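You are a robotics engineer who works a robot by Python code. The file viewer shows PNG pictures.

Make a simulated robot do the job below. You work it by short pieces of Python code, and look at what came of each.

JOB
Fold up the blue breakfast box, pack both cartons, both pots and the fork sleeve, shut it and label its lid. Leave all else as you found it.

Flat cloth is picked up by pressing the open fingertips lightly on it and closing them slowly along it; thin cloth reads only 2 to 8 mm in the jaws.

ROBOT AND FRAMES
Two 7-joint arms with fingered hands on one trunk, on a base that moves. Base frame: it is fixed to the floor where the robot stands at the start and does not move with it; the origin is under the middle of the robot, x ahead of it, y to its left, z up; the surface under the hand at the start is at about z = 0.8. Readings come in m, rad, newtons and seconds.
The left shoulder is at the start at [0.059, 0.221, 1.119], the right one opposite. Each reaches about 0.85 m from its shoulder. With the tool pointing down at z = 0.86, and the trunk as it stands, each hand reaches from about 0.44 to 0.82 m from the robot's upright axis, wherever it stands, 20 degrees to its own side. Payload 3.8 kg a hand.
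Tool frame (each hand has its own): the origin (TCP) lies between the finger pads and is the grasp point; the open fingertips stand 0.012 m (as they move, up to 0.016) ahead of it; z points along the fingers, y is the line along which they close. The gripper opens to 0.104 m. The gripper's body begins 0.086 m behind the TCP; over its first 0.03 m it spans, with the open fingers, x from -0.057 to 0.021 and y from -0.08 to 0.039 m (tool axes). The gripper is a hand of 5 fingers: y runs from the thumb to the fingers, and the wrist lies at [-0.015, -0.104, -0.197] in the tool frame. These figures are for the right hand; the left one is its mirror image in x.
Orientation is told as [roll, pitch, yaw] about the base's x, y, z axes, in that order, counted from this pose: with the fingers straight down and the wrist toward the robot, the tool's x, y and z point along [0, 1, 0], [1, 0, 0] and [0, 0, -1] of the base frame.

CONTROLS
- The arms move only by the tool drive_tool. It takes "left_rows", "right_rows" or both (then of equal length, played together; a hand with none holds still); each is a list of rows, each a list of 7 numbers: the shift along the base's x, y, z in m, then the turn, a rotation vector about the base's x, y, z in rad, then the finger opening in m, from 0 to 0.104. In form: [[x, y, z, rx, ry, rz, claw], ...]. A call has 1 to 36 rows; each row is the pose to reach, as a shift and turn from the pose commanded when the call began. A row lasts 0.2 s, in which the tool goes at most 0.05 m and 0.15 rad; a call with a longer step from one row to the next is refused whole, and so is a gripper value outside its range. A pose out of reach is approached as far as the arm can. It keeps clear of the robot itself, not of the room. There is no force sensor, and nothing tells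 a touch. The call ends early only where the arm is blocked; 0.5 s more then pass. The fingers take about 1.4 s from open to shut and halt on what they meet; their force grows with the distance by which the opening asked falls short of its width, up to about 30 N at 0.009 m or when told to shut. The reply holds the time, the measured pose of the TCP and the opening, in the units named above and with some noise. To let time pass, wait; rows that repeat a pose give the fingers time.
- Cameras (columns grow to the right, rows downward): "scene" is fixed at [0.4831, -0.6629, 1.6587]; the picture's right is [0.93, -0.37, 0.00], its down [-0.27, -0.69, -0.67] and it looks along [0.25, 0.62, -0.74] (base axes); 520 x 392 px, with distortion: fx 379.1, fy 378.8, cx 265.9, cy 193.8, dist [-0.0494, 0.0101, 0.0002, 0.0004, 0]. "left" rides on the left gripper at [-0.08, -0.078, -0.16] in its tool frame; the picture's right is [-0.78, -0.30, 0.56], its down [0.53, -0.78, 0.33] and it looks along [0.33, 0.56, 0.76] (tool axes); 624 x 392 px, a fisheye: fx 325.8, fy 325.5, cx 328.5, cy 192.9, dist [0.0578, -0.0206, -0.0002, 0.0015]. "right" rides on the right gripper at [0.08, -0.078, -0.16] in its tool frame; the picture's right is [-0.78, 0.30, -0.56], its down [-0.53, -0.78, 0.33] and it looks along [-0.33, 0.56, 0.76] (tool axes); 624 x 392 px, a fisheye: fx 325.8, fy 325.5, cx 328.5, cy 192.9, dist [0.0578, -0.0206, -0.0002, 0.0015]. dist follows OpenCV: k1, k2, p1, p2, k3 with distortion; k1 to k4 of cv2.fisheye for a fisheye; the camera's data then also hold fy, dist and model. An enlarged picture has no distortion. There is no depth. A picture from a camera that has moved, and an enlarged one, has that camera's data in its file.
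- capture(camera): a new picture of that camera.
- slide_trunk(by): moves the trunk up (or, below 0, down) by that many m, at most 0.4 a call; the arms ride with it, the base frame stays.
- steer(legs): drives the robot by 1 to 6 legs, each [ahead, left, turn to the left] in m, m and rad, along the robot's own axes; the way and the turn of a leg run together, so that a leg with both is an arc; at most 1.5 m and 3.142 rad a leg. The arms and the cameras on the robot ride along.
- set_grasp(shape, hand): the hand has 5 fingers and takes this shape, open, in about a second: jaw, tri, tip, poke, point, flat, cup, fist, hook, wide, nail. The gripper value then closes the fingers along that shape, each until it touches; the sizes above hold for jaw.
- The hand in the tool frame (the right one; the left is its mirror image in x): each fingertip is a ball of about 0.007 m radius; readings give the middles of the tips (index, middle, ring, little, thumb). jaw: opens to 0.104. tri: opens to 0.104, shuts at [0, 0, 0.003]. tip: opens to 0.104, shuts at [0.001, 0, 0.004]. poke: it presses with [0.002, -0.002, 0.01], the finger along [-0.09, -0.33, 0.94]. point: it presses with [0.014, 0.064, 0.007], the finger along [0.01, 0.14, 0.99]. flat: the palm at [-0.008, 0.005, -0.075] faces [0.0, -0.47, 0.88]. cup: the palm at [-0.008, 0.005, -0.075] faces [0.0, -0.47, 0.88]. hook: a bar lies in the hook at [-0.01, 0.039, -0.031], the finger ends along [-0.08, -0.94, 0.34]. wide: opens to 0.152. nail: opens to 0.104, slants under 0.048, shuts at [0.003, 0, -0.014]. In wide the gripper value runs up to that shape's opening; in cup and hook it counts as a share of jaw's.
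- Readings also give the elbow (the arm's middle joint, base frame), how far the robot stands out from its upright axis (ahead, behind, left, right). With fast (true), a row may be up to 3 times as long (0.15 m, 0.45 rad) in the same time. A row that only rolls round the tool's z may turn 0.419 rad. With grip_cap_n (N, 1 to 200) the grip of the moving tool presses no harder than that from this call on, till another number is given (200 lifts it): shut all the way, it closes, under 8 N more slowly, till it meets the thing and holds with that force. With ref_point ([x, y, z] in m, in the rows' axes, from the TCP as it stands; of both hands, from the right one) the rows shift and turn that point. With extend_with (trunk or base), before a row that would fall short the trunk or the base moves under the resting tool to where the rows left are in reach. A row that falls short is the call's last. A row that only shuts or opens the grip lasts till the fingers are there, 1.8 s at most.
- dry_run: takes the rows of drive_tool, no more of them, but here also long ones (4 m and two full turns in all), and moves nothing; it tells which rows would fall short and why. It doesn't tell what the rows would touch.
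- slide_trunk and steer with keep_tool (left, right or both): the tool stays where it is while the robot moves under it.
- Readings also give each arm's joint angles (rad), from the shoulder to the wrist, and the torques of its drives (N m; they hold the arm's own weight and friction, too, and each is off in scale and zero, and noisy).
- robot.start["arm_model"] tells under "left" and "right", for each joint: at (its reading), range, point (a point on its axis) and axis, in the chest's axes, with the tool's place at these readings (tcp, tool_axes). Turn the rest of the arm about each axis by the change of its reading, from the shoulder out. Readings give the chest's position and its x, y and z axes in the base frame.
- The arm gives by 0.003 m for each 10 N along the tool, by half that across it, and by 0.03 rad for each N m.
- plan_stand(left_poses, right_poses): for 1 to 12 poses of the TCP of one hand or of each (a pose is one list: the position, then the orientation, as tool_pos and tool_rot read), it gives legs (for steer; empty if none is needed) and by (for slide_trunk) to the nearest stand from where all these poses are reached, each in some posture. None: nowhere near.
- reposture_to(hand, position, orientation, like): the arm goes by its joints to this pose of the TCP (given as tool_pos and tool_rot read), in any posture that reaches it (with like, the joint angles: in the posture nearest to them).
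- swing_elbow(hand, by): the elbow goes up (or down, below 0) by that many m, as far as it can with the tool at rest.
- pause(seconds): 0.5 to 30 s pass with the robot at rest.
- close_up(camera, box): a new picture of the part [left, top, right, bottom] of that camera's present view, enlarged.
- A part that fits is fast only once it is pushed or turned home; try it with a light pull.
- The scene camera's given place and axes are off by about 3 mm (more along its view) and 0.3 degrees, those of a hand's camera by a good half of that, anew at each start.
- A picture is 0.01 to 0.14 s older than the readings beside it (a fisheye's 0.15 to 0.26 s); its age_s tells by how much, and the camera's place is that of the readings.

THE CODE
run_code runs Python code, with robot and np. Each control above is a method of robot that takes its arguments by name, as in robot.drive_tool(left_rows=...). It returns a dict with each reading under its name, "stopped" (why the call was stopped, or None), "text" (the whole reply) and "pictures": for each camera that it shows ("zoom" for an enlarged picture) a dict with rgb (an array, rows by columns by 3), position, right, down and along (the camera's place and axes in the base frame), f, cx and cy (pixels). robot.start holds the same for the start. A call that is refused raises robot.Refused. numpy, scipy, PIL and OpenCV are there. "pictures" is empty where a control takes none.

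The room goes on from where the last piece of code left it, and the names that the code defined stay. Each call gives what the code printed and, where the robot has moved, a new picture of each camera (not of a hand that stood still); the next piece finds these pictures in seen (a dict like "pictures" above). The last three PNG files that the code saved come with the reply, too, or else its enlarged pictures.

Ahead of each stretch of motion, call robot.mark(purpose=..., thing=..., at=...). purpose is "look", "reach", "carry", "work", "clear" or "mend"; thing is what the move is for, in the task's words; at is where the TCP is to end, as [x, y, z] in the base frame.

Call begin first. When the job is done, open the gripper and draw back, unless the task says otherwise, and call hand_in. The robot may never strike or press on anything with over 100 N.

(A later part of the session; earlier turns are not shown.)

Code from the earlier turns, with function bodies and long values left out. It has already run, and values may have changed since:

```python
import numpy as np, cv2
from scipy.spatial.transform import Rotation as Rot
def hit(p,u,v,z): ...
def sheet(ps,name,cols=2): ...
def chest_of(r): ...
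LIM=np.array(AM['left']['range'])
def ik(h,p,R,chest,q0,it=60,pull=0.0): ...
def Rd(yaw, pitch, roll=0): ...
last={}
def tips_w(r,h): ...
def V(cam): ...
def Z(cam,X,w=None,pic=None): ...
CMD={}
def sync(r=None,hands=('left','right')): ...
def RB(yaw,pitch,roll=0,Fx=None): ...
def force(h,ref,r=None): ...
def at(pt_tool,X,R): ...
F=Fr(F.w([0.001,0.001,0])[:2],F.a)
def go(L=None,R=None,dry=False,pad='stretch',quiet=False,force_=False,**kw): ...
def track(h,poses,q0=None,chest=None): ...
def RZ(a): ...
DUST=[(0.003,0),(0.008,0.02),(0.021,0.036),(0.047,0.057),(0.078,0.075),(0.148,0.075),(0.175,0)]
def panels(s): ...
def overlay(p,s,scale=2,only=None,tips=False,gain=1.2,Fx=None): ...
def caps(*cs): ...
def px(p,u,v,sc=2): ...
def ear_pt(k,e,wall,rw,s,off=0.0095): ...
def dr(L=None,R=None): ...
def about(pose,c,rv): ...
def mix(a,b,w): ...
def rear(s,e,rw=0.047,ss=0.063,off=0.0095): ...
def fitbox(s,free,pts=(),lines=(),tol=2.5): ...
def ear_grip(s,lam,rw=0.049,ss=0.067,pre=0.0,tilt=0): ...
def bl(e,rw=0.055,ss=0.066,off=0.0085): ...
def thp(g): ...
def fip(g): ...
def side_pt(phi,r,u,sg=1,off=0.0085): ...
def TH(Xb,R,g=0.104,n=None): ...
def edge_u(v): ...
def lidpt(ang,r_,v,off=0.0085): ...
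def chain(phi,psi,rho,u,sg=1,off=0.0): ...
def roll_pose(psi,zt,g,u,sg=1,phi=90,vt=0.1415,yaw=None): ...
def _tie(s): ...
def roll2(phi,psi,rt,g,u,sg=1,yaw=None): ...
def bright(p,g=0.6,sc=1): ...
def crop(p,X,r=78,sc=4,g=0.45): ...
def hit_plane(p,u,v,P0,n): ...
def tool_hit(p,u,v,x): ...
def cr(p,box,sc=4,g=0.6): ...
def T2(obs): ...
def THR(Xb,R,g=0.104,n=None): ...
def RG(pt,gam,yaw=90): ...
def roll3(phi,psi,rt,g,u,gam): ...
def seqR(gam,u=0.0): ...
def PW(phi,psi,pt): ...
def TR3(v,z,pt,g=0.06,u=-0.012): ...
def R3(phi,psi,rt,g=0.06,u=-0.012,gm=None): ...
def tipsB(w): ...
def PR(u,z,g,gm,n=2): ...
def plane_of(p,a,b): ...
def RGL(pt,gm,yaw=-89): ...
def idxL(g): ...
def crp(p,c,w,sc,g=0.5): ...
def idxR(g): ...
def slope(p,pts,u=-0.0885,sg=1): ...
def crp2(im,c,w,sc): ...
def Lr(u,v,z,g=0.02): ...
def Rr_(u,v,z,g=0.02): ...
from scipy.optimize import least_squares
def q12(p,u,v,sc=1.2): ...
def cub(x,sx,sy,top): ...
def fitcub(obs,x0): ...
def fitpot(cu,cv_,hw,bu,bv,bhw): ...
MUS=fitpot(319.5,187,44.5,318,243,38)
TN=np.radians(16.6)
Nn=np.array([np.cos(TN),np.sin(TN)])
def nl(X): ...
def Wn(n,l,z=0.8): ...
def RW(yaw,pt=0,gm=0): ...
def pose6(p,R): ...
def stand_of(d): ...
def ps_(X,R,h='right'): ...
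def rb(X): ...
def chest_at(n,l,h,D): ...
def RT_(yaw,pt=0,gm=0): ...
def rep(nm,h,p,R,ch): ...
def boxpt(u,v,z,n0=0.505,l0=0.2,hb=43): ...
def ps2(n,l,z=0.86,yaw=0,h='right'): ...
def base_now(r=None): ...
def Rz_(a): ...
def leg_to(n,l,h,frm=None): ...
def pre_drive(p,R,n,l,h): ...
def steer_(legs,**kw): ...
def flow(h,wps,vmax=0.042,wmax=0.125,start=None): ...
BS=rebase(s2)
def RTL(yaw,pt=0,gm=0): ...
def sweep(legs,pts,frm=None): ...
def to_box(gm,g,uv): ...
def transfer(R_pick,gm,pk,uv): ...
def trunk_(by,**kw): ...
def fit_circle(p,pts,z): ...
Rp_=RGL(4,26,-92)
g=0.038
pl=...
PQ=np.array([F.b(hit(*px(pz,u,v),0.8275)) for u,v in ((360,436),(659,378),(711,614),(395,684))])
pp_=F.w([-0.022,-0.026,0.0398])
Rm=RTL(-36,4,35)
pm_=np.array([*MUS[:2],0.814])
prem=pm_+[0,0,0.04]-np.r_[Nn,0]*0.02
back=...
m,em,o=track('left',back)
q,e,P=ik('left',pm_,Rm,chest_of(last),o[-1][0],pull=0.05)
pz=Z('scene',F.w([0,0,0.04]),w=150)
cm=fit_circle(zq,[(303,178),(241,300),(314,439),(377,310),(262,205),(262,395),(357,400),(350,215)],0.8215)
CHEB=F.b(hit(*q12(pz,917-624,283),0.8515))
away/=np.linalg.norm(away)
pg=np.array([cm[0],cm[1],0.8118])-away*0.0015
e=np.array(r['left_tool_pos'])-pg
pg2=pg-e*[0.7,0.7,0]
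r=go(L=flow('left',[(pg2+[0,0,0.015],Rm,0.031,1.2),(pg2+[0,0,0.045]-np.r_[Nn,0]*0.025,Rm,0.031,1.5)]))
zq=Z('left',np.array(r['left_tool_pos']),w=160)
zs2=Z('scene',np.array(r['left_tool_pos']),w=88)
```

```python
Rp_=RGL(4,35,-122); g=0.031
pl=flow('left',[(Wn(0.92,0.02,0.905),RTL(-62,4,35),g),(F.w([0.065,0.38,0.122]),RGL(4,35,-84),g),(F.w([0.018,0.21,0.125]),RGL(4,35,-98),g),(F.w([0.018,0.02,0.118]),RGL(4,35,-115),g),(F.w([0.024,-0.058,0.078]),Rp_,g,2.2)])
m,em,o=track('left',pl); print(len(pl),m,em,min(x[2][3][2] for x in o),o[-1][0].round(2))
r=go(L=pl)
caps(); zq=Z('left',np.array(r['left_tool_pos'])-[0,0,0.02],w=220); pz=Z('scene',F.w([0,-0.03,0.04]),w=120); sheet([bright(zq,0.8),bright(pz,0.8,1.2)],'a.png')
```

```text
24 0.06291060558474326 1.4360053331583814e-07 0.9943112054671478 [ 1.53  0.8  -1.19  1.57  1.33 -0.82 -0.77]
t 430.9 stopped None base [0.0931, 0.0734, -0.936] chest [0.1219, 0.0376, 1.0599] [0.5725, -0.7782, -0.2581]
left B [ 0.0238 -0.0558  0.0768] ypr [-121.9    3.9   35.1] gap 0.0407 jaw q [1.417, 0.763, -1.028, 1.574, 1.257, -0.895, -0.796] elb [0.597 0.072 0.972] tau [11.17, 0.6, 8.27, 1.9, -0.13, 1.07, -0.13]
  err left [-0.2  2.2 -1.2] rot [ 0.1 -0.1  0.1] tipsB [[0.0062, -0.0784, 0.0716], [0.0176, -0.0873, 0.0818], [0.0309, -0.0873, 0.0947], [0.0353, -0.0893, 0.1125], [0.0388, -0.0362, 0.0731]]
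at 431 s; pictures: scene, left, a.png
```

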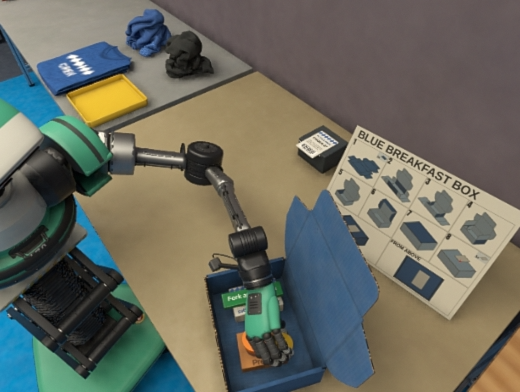

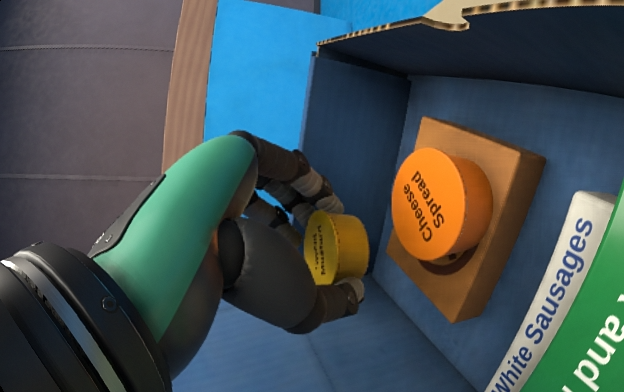

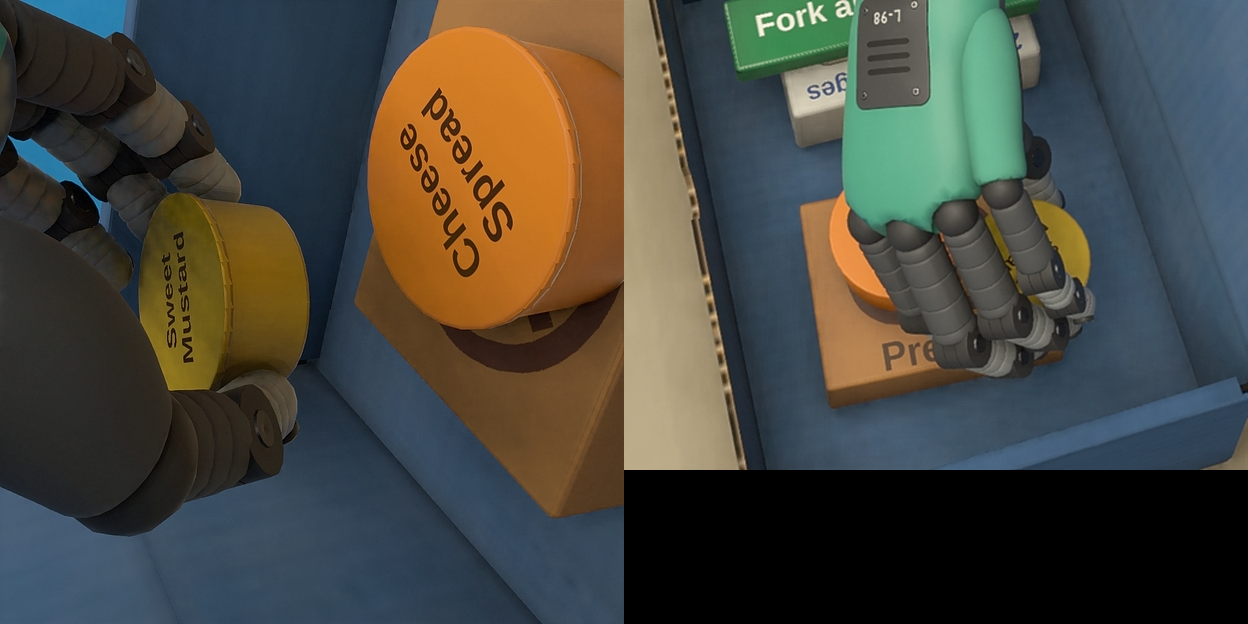

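```python
c1=fit_circle(zq,[(465,27),(368,170),(470,330),(578,190),(395,75),(400,275),(548,290),(550,85)],0.8515)
c2=fit_circle(zq,[(182,192),(139,290),(229,295),(155,215),(212,222),(215,375)],0.8+0.0768+0.0088)
print(F.b([*c1[:2],0.8]).round(4),c1[2],F.b([*c2[:2],0.8]).round(4),c2[2],F.b(hit(zq,355,303,0.8275)).round(4),F.b(hit(zq,552,517,0.8275)).round(4))
T=F.b(tips_w(last,'left'))[[0,1,4]]
o=least_squares(lambda x:np.linalg.norm(T[:,:2]-x,axis=1)-np.array([0.028,0.030,0.028]),[0.025,-0.06]); print(o.x,o.fun)
```

```text
[-0.0203 -0.0206  0.    ] 0.02770891009522221 [ 0.0253 -0.0601  0.    ] 0.02565486947433669 [ 0.0367 -0.0735  0.0275] [0.0421 0.0018 0.0275]
[ 0.02609716 -0.059528  ] [-0.00058538 -0.00090614 -0.00144456]
at 431 s; pictures: none, as the robot has not moved
```

```python
pp_=F.w([0.022,-0.056,0.0398])
r=go(L=flow('left',[(pp_+[0,0,0.012],Rp_,0.031,1.3),(pp_,Rp_,0.031,1.8)])+[(pp_,Rp_,0.031),(pp_,Rp_,0.058)])
Rn=RGL(-22,18,-92); gn=0.03
def Ln(u,v,z): return at(idxL(gn),F.w([u,v,z]),Rn)
pl=flow('left',[(pp_+[0,0,0.035],Rp_,0.058,1.5),(F.w([0.018,0.0,0.105]),RGL(-6,28,-110),0.05),(Ln(0.022,0.051,0.068),Rn,gn,3)])
m,em,o=track('left',pl); print(len(pl),m,em,min(x[2][3][2] for x in o),o[-1][0].round(2))
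robot.mark(purpose='reach',thing='white sausage carton in the box',at=Ln(0.022,0.051,0.042).tolist())
r=go(L=pl,grip_cap_n=200); refL8=r
caps(); zq=Z('left',F.w([0.02,0.05,0.045]),w=240); pz=Z('scene',F.w([0,0,0.04]),w=150); sheet([bright(zq,0.8),bright(pz,0.8,1.2)],'a.png')
```

```text
t 433.3 stopped None base [0.0931, 0.0733, -0.936] chest [0.1218, 0.0372, 1.0599] [0.5726, -0.7781, -0.2584]
left B [ 0.0229 -0.0537  0.0409] ypr [-121.8    3.9   35.1] gap 0.0578 jaw q [1.347, 0.773, -1.044, 1.58, 1.222, -0.827, -0.805] elb [0.595 0.08  0.957] tau [10.82, 0.3, 7.89, 1.95, -0.04, 0.83, -0.07]
  err left [0.9 2.3 1.1] rot [ 0.  -0.2  0.2] tipsB [[0.002, -0.0834, 0.037], [0.0136, -0.09, 0.0461], [0.025, -0.0952, 0.0584], [0.027, -0.0979, 0.0772], [0.0438, -0.0224, 0.0357]]
8 0.47186969320931893 1.6085703821537898e-08 0.9654107894825056 [ 1.65  0.8  -1.2   1.62  1.21 -1.54 -0.18]
t 435.4 stopped None base [0.0931, 0.0733, -0.936] chest [0.1234, 0.0375, 1.0612] [0.5728, -0.7785, -0.2566]
left B [0.0278 0.0718 0.0824] ypr [-91.9 -22.3  18. ] gap 0.0299 jaw q [1.588, 0.789, -1.115, 1.627, 1.162, -1.574, -0.195] elb [0.606 0.072 1.012] tau [11.14, -0.29, 7.78, 0.62, -0.33, 0.29, -0.16]
  err left [0.7 2.6 0.9] rot [ 0.3 -0.   0.1] tipsB [[0.0223, 0.0545, 0.0698], [0.0388, 0.0506, 0.0731], [0.0534, 0.0473, 0.0807], [0.0628, 0.0379, 0.0965], [0.0286, 0.0904, 0.0868]]
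at 435 s; pictures: scene, left, a.png
```

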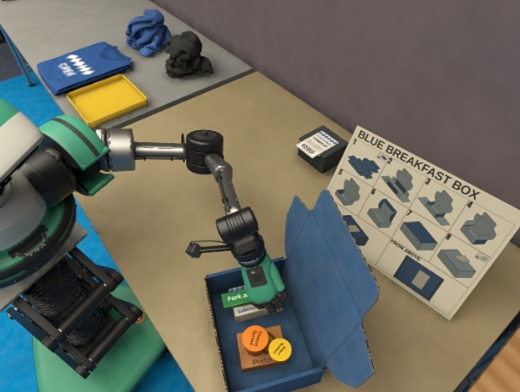

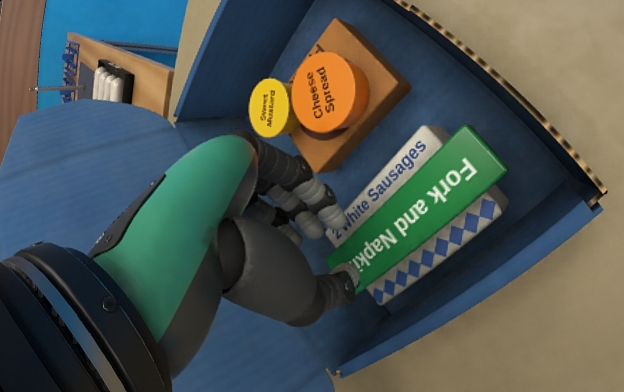

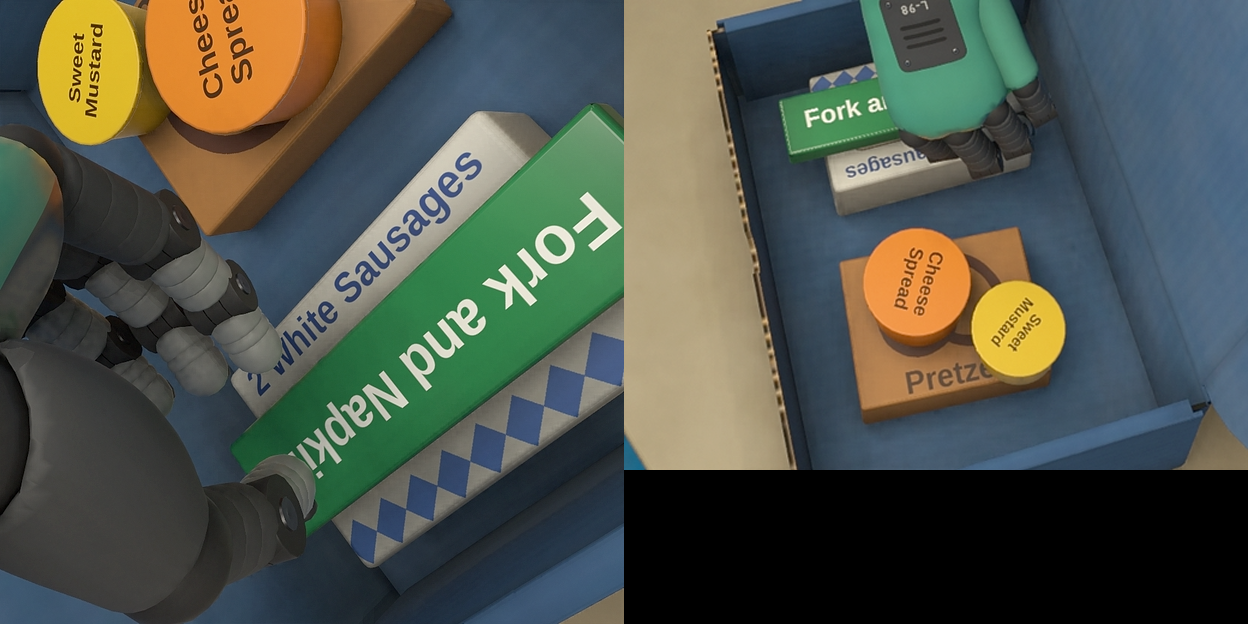

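```python
S1=[F.b(hit(zq,*uv,0.8349)) for uv in ((475,111),(231,377))]; S2=[F.b(hit(zq,*uv,0.8463)) for uv in ((590,104),(231,448))]; print(np.round(S1,4),np.round(S2,4))
vs=np.interp(0.022,[S1[0][0],S1[1][0]],[S1[0][1],S1[1][1]]); vf=np.interp(0.022,[S2[0][0],S2[1][0]],[S2[0][1],S2[1][1]]); vt=(vs+vf-0.005)/2; print(vs,vf,vt)
vc=vt-0.003
r=go(L=flow('left',[(Ln(0.021,vc,0.05),Rn,gn,1.3),(Ln(0.021,vc,0.0385),Rn,gn,1.8)])+[(Ln(0.021,vc,0.0385),Rn,gn)])
print(force('left',refL8))
```

```text
[[-0.0483  0.0432  0.0349]
 [ 0.0634  0.0452  0.0349]] [[-0.0689  0.0637  0.0463]
 [ 0.0706  0.0639  0.0463]]
0.04443660458254923 0.06382235199478854 0.05162947828866889
t 436.9 stopped None base [0.0931, 0.0733, -0.936] chest [0.1211, 0.0375, 1.0615] [0.573, -0.7786, -0.2556]
left B [0.0266 0.0665 0.0583] ypr [-91.8 -21.5  18.3] gap 0.0307 jaw q [1.543, 0.789, -1.126, 1.63, 1.127, -1.52, -0.187] elb [0.606 0.072 1.002] tau [6.66, 0.77, 4.08, 0.58, 0.17, -0.65, -0.12]
  err left [ 0.5 -0.3  6.3] rot [-0.5 -0.3  0.1] tipsB [[0.0217, 0.0507, 0.0472], [0.0374, 0.046, 0.0493], [0.0522, 0.042, 0.0571], [0.0615, 0.0328, 0.073], [0.0304, 0.0892, 0.0639]]
[ 1.  -3.4  7.7]
at 437 s; pictures: scene, left
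```

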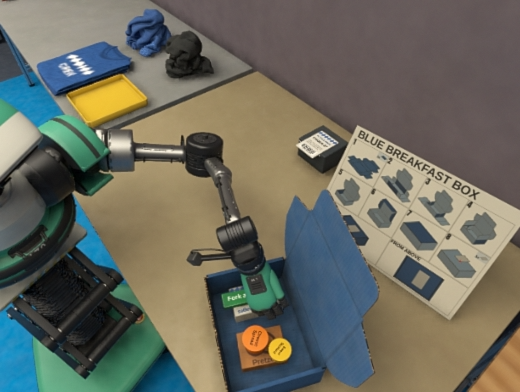

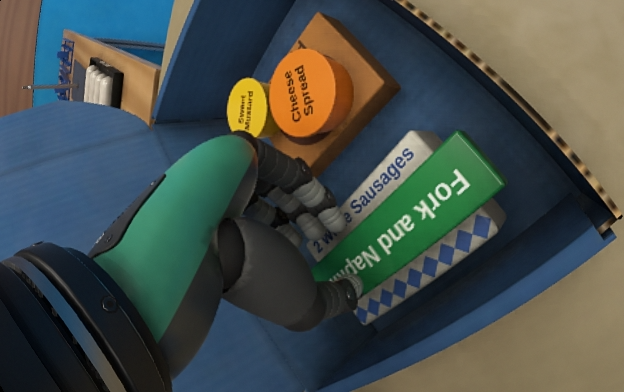

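```python
p0=CMD['left'][0].copy(); p1=p0+F.R@np.array([0.012,-0.027,0.002])
robot.mark(purpose='work',thing='white sausage carton in the box',at=p1.tolist())
r=go(L=flow('left',[(p0+F.R@np.array([0.001,-0.003,0.002]),Rn,gn,1),(p1,Rn,gn,5)]))
print(force('left',refL8))
caps(); zq=Z('left',F.w([0.02,0.04,0.045]),w=300); pz=Z('scene',F.w([0,0,0.04]),w=150); sheet([bright(zq,0.8),bright(pz,0.8,1.2)],'a.png')
```

```text
t 438.5 stopped None base [0.0931, 0.0733, -0.936] chest [0.1216, 0.0373, 1.0616] [0.5729, -0.7786, -0.2561]
left B [0.0371 0.0425 0.055 ] ypr [-91.8 -22.1  18.1] gap 0.0302 jaw q [1.585, 0.7, -1.161, 1.485, 1.122, -1.504, -0.232] elb [0.599 0.047 1.004] tau [11.37, 0.29, 7.65, 1.34, -0.4, 0.46, -0.07]
  err left [-1.   2.8  1. ] rot [ 0.1 -0.1  0.1] tipsB [[0.0325, 0.0235, 0.0413], [0.0479, 0.0221, 0.0458], [0.0627, 0.018, 0.0534], [0.0721, 0.0087, 0.0692], [0.0409, 0.0652, 0.0608]]
[-0.3  0.3 -0.2]
at 439 s; pictures: scene, left, a.png
```

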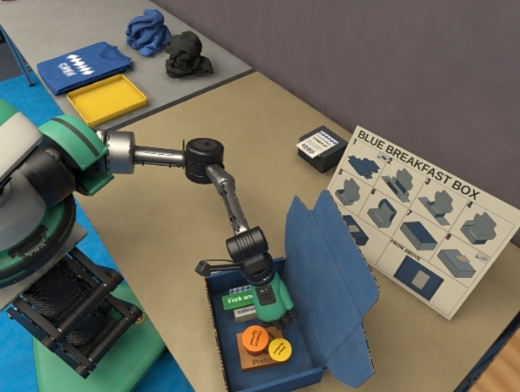

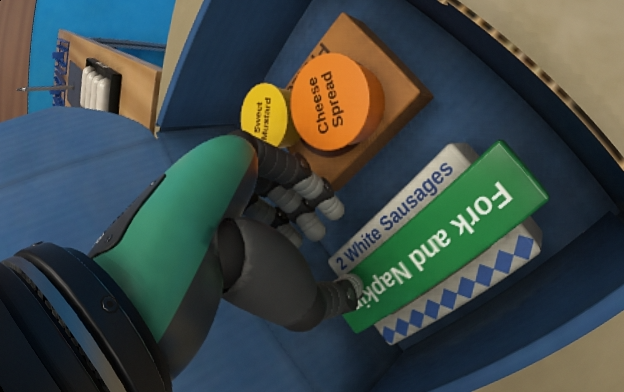

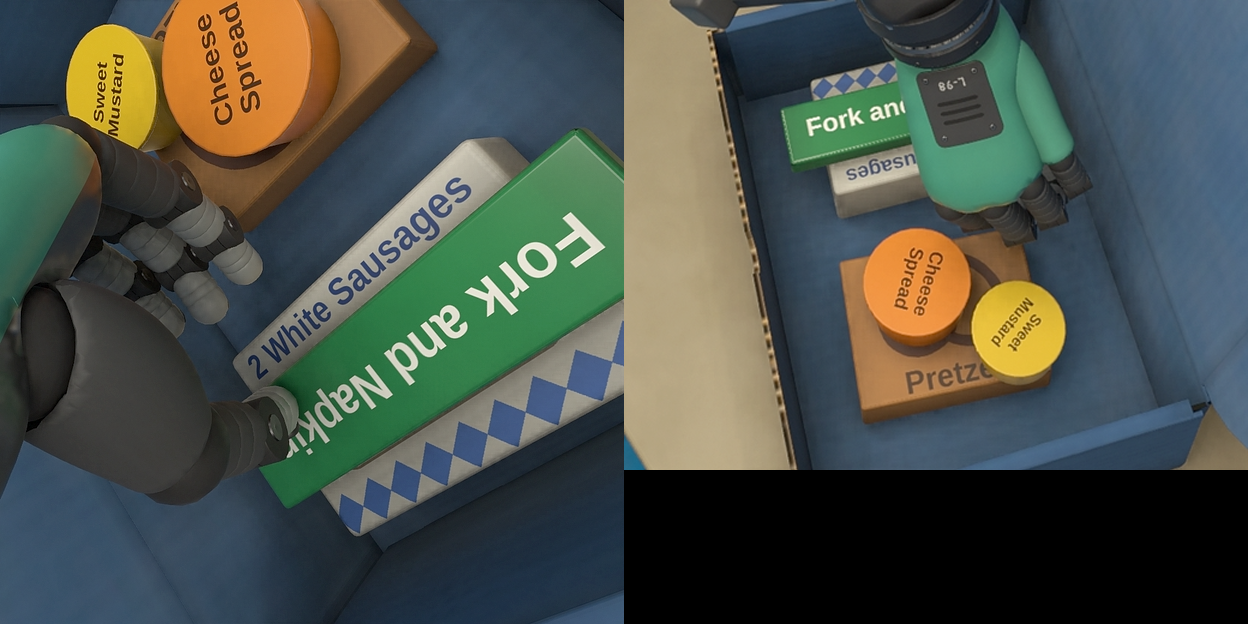

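```python
hb=np.degrees(F.a-TN); cS=nl(F.w([-0.47,0,0])); S5=(float(cS[0]),float(cS[1]),hb); print(S5)
ch5=chest_at(*S5,0.0)
beta=14.0
def LID(s_,v,n,b=None):
    b=np.radians(beta if b is None else b); return np.array([0.0966+s_*np.sin(b)-n*np.cos(b),v,0.085+s_*np.cos(b)+n*np.sin(b)])
def RS(sg,psi,b=None):   # hand from the side; sg=+1 left, -1 right; psi>0 turns the fingers' side inward
    b=beta if b is None else b
    return F.R@Rot.from_euler('y',b,degrees=True).as_matrix()@Rot.from_euler('z',-sg*psi,degrees=True).as_matrix()@Rd(0,0,-sg*90)
def flap_pose(sg,th,rho,g,psi,s_=0.08,b=None):
    t=np.radians(th); v=sg*(0.1215+rho*np.cos(t)+0.00825*np.sin(t)); n=rho*np.sin(t)-0.00825*np.cos(t)
    return TH(LID(s_,v,n,b),RS(sg,psi,b),g)
for h,sg in (('left',1),('right',-1)):
    for th,g,psi in ((0,0.05,-15),(45,0.07,-10),(90,0.08,5),(130,0.05,8),(165,0.02,3)):
        p,R,_=flap_pose(sg,th,0.055,g,psi); rep('%s %d'%(h,th),h,p,R,ch5); print('     fingers',(F.b(p+R@fip(g))).round(3))
rep('tuck','right',F.w(LID(0.245,-0.03,0)),RB(0,8),ch5)
rep('point','right',F.w([0.024,0.05,0.035]),RB(90,-6),ch5)
rep('holdR','right',F.w([-0.01,-0.135,0.095]),RG(0,-15,0),ch5)
rep('holdL','left',F.w([-0.01,0.135,0.095]),RGL(0,-15,0),ch5)
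leg=leg_to(*S5); print(leg); tr=sweep([leg],[(0.06,0.14),(0.12,0.122),(0.13,-0.13),(-0.14,0.135),(0.40,0.42)]); print(tr[:,:4,0].max(0).round(3),tr[::4,4].round(2).tolist())
```

```text
(0.041973853077762205, -0.3178456585143935, np.float64(-22.932968133058893))
left 0 ok m=1.01 [ 0.41  0.61 -0.24  1.5   1.7  -0.6   0.65] elb [ 0.32 -0.02] 0.96 wr [ 0.61 -0.18] 0.98
     fingers [0.184 0.191 0.145]
left 45 ok m=0.94 [ 0.34  0.56 -0.14  1.57  1.69 -0.73  0.63] elb [ 0.31 -0.02] 0.95 wr [ 0.6  -0.17] 0.98
     fingers [0.164 0.179 0.15 ]
left 90 ok m=0.88 [ 0.49  0.59 -0.32  1.42  1.98 -0.87  0.43] elb [ 0.34 -0.04] 0.97 wr [ 0.62 -0.2 ] 0.97
     fingers [0.153 0.12  0.153]
left 130 ok m=0.89 [ 0.52  0.55 -0.38  1.44  1.97 -0.85  0.44] elb [ 0.34 -0.05] 0.96 wr [ 0.61 -0.23] 0.97
     fingers [0.131 0.082 0.158]
left 165 ok m=0.92 [ 0.49  0.52 -0.39  1.5   1.84 -0.73  0.54] elb [ 0.33 -0.06] 0.96 wr [ 0.6  -0.25] 0.97
     fingers [0.127 0.067 0.159]
right 0 ok m=1.01 [ 0.41  0.61 -0.24  1.5   1.7  -0.6   0.66] elb [ 0.03 -0.73] 0.96 wr [ 0.34 -0.82] 0.98
     fingers [ 0.184 -0.191  0.146]
right 45 ok m=0.94 [ 0.34  0.56 -0.14  1.57  1.69 -0.73  0.64] elb [ 0.02 -0.71] 0.95 wr [ 0.33 -0.82] 0.98
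     fingers [ 0.164 -0.179  0.151]
right 90 ok m=0.88 [ 0.49  0.59 -0.32  1.42  1.98 -0.87  0.43] elb [ 0.05 -0.73] 0.97 wr [ 0.36 -0.82] 0.97
     fingers [ 0.153 -0.12   0.154]
right 130 ok m=0.89 [ 0.52  0.55 -0.38  1.44  1.97 -0.85  0.45] elb [ 0.06 -0.72] 0.96 wr [ 0.38 -0.79] 0.97
     fingers [ 0.131 -0.082  0.159]
right 165 ok m=0.92 [ 0.5   0.52 -0.39  1.5   1.83 -0.73  0.55] elb [ 0.06 -0.71] 0.96 wr [ 0.38 -0.76] 0.97
     fingers [ 0.127 -0.067  0.16 ]
tuck ok m=0.58 [ 1.78  0.41 -1.37  1.47  0.96 -1.42  1.04] elb [ 0.22 -0.73] 1.22 wr [ 0.48 -0.55] 1.3
point ok m=0.71 [ 1.13  0.31 -1.22  1.34  1.37 -1.18 -0.7 ] elb [ 0.2  -0.69] 1.05 wr [ 0.5  -0.55] 1.04
holdR ok m=0.29 [ 0.28  0.6  -0.35  2.22  0.49 -1.41  0.75] elb [-0.   -0.71] 0.95 wr [ 0.29 -0.64] 1.08
holdL ok m=0.29 [ 0.19  0.33 -0.2   2.22  0.35 -1.51  0.51] elb [ 0.25 -0.07] 0.91 wr [ 0.45 -0.27] 1.08
[0.22195013754572018, -0.3066238941386437, 0.825468854654244]
[0.252 0.258 0.111 0.172] [[0.64, -0.18], [0.63, -0.16], [0.62, -0.14], [0.61, -0.12], [0.59, -0.1]]
at 439 s; pictures: none, as the robot has not moved
```

```python
HANDP=np.array([[0.006,0.059,0.003],[-0.043,0.057,-0.019],[-0.05,0.05,-0.06],[0.012,0.06,-0.06],[-0.045,-0.03,-0.11],[0.012,-0.05,-0.11],[0,-0.06,0.002],[0.08,-0.078,-0.16],[-0.015,-0.104,-0.197]]); HANDR=np.array([.008,.008,.012,.012,.02,.02,.008,.028,.05])
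def pdist(X,s,names):
    best_=9
    for k,(M,poly) in panels(s).items():
        if k not in names: continue
        L_=np.linalg.inv(M)@np.r_[F.b(X),1]; dd=cv2.pointPolygonTest((np.array(poly)*1000).astype(np.float32),(float(L_[0]*1000),float(L_[1]*1000)),True)/1000
        best_=min(best_,np.hypot(max(0,-dd),L_[2]))
    return best_
def clear(h,poses,s=None,names=('lid','dl','dr','t','f','b','ol','or_'),idx=range(9),o=None):
    s=s or BS; out=[]
    for j,(p,R,g) in enumerate(poses):
        H=HANDP.copy(); H[[0,1],1]-=(0.104-g)/2; H[[2,3],1]-=(0.104-g)/6; H[6,1]+=(0.104-g)/2
        if h=='left': H[:,0]*=-1
        d=[(pdist(p+R@H[i],s,names)-HANDR[i],i) for i in idx]
        if o: d+=[(pdist(o[j][2][3]*(1-t)+o[j][2][5]*t,s,names)-0.045,9) for t in (0,0.25,0.5,0.75)]
        out.append(min(d))
    return ' '.join('%d(%d)'%(round(a*1000),i) for a,i in out)
P0b,a0=base_now(); Lp=P0b+Rz_(a0)@np.array([0.39,0.40,0.93]); _,RLp2=pre_drive(Lp,RS(1,-15),*S5)
from scipy.spatial.transform import Slerp
def mixR(A,B,t): return Slerp([0,1],Rot.from_matrix([A,B]))(t).as_matrix()
pl=flow('left',[(CMD['left'][0]+[0,0,0.035],Rn,gn,1.3),(F.w([0.01,0.12,0.125]),mixR(Rn,RLp2,0.2),0.035),(F.w([0.005,0.25,0.13]),mixR(Rn,RLp2,0.55),0.045),(Lp,RLp2,0.05)])
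m,em,o=track('left',pl); print(len(pl),m,em,min(x[2][3][2] for x in o),o[-1][0].round(2),nl(Lp)); print(clear('left',pl,o=o)); go(L=pl,dry=True)
```

```text
20 0.16080919205253208 1.1198019961329739e-07 0.9744838040483497 [ 2.21  2.3  -2.03  2.    2.64 -0.92  0.25] [ 0.61850428 -0.18805687]
21(1) 24(1) 31(1) 34(6) 35(6) 31(0) 28(2) 23(2) 18(2) 22(2) 39(2) 56(3) 62(3) 73(3) 88(3) 103(3) 119(3) 134(0) 141(0) 146(0)
dry 20 rows: every row is in reach
at 439 s; pictures: scene
```

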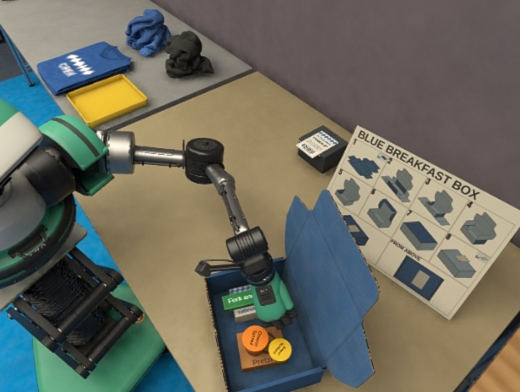

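```python
Lp=P0b+Rz_(a0)@np.array([0.47,0.22,0.945]); RLp3=mixR(Rn,RLp2,0.35)
pl=flow('left',[(CMD['left'][0]+[0,0,0.04],mixR(Rn,RLp3,0.2),gn,1.5),(F.w([0.0,0.09,0.135]),mixR(Rn,RLp3,0.65),0.04),(Lp,RLp3,0.05)])
m,em,o=track('left',pl); print(len(pl),m,em,min(x[2][3][2] for x in o),o[-1][0].round(2),F.b(Lp)); print(clear('left',pl,o=o)); go(L=pl,dry=True)
def ride(p,R,leg,n=10):
    P,a=base_now(); out=[]; A,Lf,t=leg
    for s_ in np.linspace(0,1,n+1)[1:]:
        tt=t*s_; M=np.array([[np.sin(tt),-(1-np.cos(tt))],[1-np.cos(tt),np.sin(tt)]])/t
        out.append((P+Rz_(a)@np.r_[M@[A,Lf],0]+Rz_(tt)@(p-P),Rz_(tt)@R,0.05))
    return out
rd=ride(Lp,RLp3,leg); print(clear('left',rd),F.b(rd[-1][0]))
```

```text
7 0.43639537127133954 2.217677039910575e-08 1.0158912688748838 [ 1.47  1.36 -0.91  2.08  1.77 -1.27  0.36] [-0.06762932  0.1633103   0.145     ]
17(1) 19(1) 28(2) 40(2) 47(6) 54(0) 47(0)
dry 7 rows: every row is in reach
47(0) 47(0) 48(0) 49(0) 51(0) 51(2) 50(2) 53(2) 59(2) 58(3) [2.22644425e-17 2.20000000e-01 1.45000000e-01]
at 439 s; pictures: scene
```

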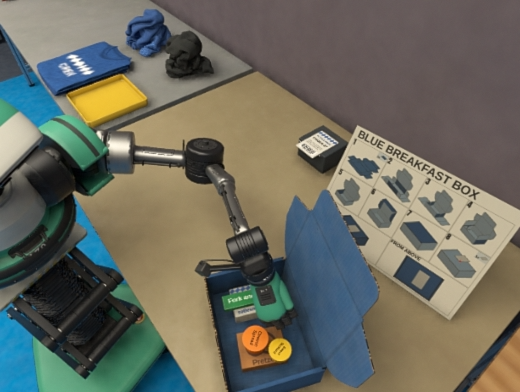

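```python
robot.mark(purpose='clear',thing='blue breakfast box',at=Lp.tolist())
r=go(L=pl)
robot.mark(purpose='reach',thing='lid flaps of the blue breakfast box',at=F.w([0.0,0.22,0.265]).tolist())
r=steer_([leg_to(*S5)]); sync()
r=trunk_(0.12)
caps(); pz=Z('scene',F.w([0.05,0,0.1]),w=250); sheet([overlay(pz,BS)],'a.png',1)
```

```text
t 441.0 stopped None base [0.0931, 0.0733, -0.936] chest [0.1232, 0.0365, 1.0612] [0.5729, -0.7784, -0.2565]
left B [-0.0692  0.1656  0.1459] ypr [-74.1  -5.7 -17.5] gap 0.049 jaw q [1.3, 1.339, -0.721, 2.086, 1.745, -1.316, 0.361] elb [0.602 0.233 1.029] tau [6.37, 2.45, 7.72, -0.31, 0.07, 0.81, -0.23]
  err left [-1.5  2.3  0.9] rot [-0.2  0.1 -0.2] tipsB [[-0.0672, 0.1333, 0.1402], [-0.052, 0.1379, 0.1348], [-0.035, 0.1422, 0.1337], [-0.0178, 0.1442, 0.1413], [-0.0799, 0.1973, 0.147]]
stand [ 0.04   -0.3162] -22.0 None t: 443.7 left_tool_pos: [0.6115, -0.1168, 0.9477] left_tool_
  left cmd-meas [ 5.9 -0.4 -2.7]
  right cmd-meas [3.6 1.  0.7]
t 445.7 stopped None base [0.1285, -0.2914, -0.097] chest [0.127, -0.2929, 1.1906] [0.9904, -0.0951, -0.1007]
left B [-0.0115  0.226   0.2662] ypr [-26.   -6.  -17.5] gap 0.049 jaw q [0.972, 1.084, -0.51, 1.927, 1.557, -1.47, 0.312] elb [0.344 0.16  1.111] tau [8.29, 2.93, 7.46, 0.87, 0.08, 0.63, -0.23]
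right B [-0.4906 -0.6122  0.1081] ypr [27.2 18.7  0.7] gap 0.0352 jaw q [1.534, 2.559, -2.042, 1.271, 2.786, -1.524, -2.108] elb [-0.097 -0.675  1.204] tau [-10.92, 1.21, 6.74, -1.61, 0.63, -0.47, 0.0]
t: 445.7 left_tool_pos: [0.6117, -0.1186, 1.0662] left_tool_rot: [-0.306, 0.104, -0.564] left_finger_gap: 0.049 left_sha
at 446 s; pictures: scene, right, left, a.png
```

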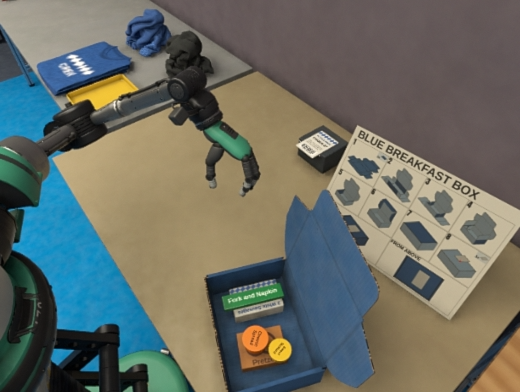

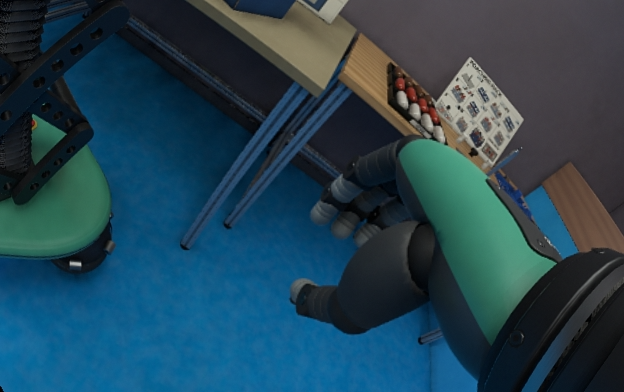

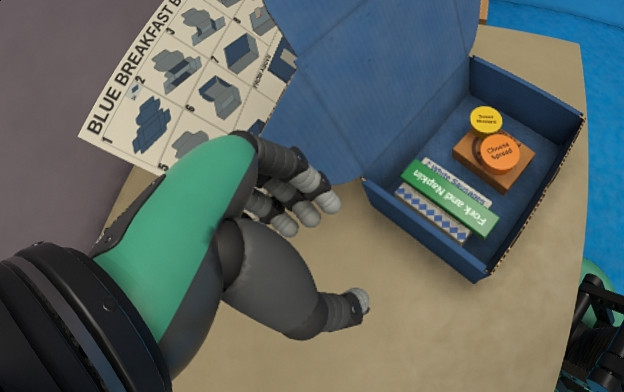

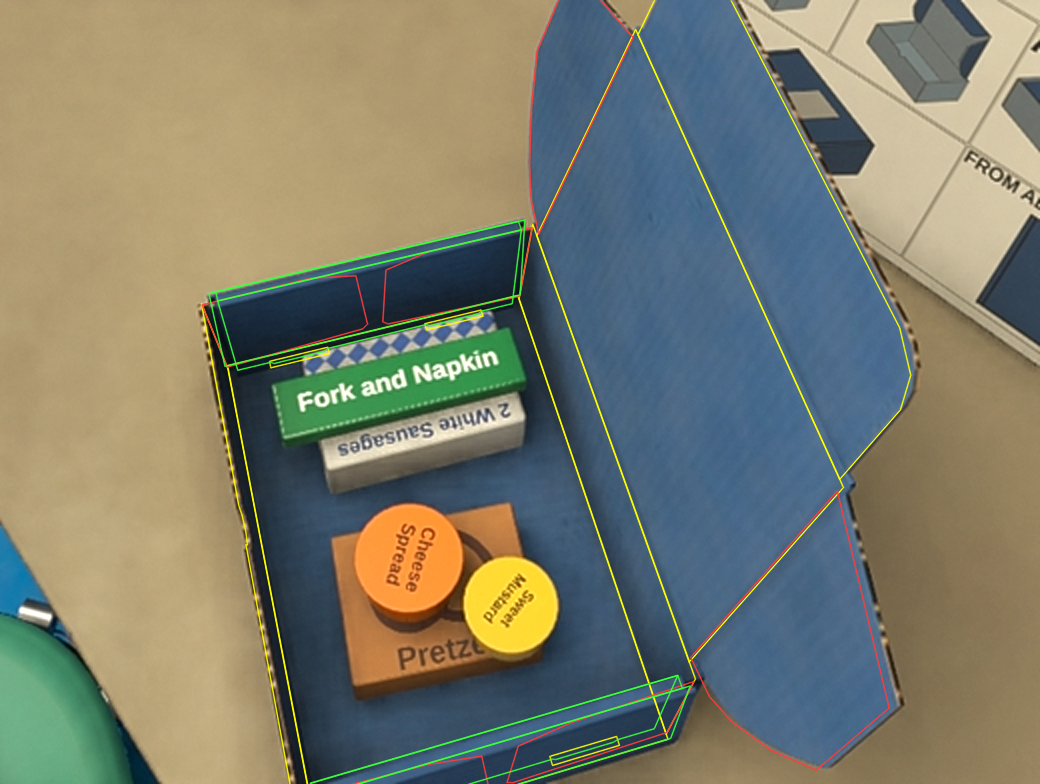

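```python
import inspect
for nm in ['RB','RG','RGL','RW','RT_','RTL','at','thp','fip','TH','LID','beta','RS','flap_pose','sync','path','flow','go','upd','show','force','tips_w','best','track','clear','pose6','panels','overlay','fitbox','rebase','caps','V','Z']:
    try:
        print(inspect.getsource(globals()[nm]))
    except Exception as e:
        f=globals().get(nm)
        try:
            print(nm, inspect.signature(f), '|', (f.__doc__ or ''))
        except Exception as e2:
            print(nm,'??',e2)
print(BS)
```

```text
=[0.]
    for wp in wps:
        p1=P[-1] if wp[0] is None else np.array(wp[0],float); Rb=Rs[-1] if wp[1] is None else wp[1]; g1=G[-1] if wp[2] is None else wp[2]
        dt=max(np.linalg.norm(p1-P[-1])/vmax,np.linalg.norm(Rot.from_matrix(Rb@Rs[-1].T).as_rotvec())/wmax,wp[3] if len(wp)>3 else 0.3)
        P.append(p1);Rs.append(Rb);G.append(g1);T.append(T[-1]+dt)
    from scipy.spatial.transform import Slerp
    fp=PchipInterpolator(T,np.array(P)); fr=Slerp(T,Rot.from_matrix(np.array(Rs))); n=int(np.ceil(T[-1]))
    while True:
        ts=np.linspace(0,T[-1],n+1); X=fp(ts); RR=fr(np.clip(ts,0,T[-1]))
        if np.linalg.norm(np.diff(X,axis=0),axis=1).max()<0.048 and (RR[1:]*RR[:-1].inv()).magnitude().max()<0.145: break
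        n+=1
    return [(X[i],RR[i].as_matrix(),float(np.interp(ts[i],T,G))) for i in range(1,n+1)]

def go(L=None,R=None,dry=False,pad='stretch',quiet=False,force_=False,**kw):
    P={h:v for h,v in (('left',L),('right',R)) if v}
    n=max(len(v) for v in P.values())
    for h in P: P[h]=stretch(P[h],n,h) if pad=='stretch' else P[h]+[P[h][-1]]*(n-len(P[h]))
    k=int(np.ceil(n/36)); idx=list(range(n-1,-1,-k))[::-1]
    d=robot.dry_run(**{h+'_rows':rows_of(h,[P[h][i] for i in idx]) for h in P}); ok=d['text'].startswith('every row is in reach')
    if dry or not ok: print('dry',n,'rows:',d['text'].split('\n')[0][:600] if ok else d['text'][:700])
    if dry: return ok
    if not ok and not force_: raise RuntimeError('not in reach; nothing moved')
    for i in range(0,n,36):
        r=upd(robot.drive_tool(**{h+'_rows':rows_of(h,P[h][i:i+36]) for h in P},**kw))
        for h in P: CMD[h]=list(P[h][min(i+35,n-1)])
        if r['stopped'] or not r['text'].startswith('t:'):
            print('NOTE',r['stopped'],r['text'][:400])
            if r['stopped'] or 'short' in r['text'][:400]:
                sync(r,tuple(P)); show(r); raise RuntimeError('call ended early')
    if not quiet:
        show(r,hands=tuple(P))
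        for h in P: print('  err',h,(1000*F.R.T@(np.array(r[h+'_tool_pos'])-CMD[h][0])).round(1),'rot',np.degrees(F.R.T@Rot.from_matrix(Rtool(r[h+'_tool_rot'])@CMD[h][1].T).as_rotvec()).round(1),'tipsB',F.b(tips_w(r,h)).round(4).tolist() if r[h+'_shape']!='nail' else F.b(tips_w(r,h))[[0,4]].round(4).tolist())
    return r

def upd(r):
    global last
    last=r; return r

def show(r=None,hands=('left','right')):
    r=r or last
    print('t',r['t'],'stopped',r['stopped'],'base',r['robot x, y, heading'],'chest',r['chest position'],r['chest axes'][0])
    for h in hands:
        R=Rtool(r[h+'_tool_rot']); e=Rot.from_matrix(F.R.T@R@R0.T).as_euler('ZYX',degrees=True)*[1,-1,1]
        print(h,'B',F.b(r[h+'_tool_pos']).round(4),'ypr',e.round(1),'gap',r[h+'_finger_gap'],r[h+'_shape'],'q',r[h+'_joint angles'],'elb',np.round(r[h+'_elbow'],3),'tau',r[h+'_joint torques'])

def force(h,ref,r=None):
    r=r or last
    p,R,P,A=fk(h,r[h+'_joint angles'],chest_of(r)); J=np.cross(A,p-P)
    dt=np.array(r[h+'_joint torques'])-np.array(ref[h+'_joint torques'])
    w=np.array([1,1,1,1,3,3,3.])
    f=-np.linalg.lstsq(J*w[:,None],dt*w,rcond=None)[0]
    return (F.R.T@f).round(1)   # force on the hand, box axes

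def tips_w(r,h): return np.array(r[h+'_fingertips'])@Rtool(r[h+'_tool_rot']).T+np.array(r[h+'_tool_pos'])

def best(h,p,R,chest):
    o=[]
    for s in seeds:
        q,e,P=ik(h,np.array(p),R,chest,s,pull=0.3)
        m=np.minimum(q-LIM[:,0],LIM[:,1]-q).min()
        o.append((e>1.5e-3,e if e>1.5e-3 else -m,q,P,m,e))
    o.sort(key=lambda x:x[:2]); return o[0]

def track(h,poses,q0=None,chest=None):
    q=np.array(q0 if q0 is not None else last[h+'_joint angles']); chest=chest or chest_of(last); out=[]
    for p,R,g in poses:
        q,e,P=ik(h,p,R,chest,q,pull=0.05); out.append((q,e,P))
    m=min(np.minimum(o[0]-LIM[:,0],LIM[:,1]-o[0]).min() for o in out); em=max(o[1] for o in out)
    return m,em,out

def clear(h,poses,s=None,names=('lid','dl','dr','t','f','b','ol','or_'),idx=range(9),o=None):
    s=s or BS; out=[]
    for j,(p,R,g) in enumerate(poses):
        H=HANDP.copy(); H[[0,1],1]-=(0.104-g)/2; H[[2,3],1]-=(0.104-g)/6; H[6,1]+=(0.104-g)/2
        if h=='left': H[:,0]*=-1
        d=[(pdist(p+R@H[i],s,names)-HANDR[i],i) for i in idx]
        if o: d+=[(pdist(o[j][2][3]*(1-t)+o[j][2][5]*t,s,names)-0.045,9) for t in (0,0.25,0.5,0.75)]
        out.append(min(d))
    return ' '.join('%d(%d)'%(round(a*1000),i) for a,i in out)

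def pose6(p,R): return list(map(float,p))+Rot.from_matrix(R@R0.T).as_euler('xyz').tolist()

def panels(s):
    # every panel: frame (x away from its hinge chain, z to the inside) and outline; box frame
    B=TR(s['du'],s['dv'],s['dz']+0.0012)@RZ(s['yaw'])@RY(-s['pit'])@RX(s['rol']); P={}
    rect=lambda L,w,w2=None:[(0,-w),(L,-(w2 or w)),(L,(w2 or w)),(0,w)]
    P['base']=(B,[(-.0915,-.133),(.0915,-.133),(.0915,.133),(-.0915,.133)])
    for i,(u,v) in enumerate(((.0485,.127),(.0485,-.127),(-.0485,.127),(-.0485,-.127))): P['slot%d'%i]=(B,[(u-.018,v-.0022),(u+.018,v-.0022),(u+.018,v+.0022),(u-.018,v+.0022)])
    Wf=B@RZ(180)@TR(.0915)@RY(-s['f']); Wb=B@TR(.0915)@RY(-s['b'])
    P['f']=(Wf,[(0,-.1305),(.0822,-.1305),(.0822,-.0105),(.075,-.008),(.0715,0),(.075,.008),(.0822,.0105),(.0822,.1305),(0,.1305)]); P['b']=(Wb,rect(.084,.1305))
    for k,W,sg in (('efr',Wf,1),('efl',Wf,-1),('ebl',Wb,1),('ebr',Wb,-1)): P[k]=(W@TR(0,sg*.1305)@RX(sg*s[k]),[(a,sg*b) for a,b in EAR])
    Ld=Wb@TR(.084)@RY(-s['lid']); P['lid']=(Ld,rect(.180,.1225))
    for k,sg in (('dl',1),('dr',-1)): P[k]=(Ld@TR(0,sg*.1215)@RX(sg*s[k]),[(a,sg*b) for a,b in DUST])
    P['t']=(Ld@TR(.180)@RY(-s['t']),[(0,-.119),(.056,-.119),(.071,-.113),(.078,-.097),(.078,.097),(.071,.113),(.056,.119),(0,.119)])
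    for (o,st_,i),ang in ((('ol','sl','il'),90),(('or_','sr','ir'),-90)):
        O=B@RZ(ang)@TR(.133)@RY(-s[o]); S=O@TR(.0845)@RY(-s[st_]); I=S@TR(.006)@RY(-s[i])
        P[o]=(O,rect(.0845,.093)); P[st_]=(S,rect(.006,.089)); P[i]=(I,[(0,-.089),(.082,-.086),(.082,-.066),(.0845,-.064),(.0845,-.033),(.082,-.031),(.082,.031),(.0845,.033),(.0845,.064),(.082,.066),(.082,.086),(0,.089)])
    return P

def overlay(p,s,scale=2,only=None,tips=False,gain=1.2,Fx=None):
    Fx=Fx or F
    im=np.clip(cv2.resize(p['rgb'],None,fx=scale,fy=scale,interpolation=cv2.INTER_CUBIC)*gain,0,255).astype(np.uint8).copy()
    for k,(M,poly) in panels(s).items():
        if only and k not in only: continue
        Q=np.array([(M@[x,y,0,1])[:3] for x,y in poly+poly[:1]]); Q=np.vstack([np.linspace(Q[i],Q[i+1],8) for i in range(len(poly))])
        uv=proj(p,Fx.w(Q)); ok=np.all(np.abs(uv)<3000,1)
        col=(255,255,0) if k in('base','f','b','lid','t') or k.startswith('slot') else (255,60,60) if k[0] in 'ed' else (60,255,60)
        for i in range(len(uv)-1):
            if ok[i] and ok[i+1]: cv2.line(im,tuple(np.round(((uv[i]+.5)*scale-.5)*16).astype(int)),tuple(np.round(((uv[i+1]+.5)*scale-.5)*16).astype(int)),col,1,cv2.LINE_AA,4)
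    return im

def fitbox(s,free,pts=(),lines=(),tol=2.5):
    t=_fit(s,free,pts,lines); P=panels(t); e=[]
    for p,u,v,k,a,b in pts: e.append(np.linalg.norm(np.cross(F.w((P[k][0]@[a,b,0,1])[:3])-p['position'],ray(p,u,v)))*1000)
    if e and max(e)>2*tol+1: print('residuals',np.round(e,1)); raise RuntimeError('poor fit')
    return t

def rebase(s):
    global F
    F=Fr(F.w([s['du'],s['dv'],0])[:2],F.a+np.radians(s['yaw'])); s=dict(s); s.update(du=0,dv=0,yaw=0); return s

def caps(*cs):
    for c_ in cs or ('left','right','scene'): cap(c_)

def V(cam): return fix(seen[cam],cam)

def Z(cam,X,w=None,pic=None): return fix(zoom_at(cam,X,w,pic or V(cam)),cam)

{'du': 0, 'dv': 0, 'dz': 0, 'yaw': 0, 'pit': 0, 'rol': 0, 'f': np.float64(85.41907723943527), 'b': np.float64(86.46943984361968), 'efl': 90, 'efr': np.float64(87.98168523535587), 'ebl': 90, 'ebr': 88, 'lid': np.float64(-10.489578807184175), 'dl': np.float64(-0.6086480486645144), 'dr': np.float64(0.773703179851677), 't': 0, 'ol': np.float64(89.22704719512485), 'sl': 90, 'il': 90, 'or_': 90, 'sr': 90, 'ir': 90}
at 446 s; pictures: none, as the robot has not moved
```

```python
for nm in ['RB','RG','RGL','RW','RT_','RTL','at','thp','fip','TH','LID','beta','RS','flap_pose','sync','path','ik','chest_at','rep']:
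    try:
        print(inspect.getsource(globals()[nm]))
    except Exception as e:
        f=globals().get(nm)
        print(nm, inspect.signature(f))
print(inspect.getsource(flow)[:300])
print(HANDP,HANDR,DUST,LIM)
caps()
```

```text
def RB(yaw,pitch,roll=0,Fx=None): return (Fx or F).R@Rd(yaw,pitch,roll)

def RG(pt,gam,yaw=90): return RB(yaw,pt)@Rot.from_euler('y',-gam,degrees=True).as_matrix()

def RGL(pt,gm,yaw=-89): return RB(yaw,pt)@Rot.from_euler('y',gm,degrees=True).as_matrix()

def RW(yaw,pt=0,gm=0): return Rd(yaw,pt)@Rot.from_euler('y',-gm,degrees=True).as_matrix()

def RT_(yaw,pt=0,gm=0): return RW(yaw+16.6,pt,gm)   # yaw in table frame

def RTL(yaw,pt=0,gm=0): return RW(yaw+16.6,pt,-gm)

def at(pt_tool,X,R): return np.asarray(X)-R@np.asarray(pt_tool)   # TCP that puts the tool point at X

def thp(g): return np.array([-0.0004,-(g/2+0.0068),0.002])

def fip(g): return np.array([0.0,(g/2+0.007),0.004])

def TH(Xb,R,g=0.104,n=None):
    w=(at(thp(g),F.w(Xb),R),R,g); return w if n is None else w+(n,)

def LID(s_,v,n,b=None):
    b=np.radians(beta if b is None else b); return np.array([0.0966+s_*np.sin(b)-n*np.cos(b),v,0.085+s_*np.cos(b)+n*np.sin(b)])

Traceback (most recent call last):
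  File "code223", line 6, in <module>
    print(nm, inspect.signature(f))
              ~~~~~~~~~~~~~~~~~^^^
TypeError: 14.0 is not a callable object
at 446 s; pictures: none, as the robot has not moved
```

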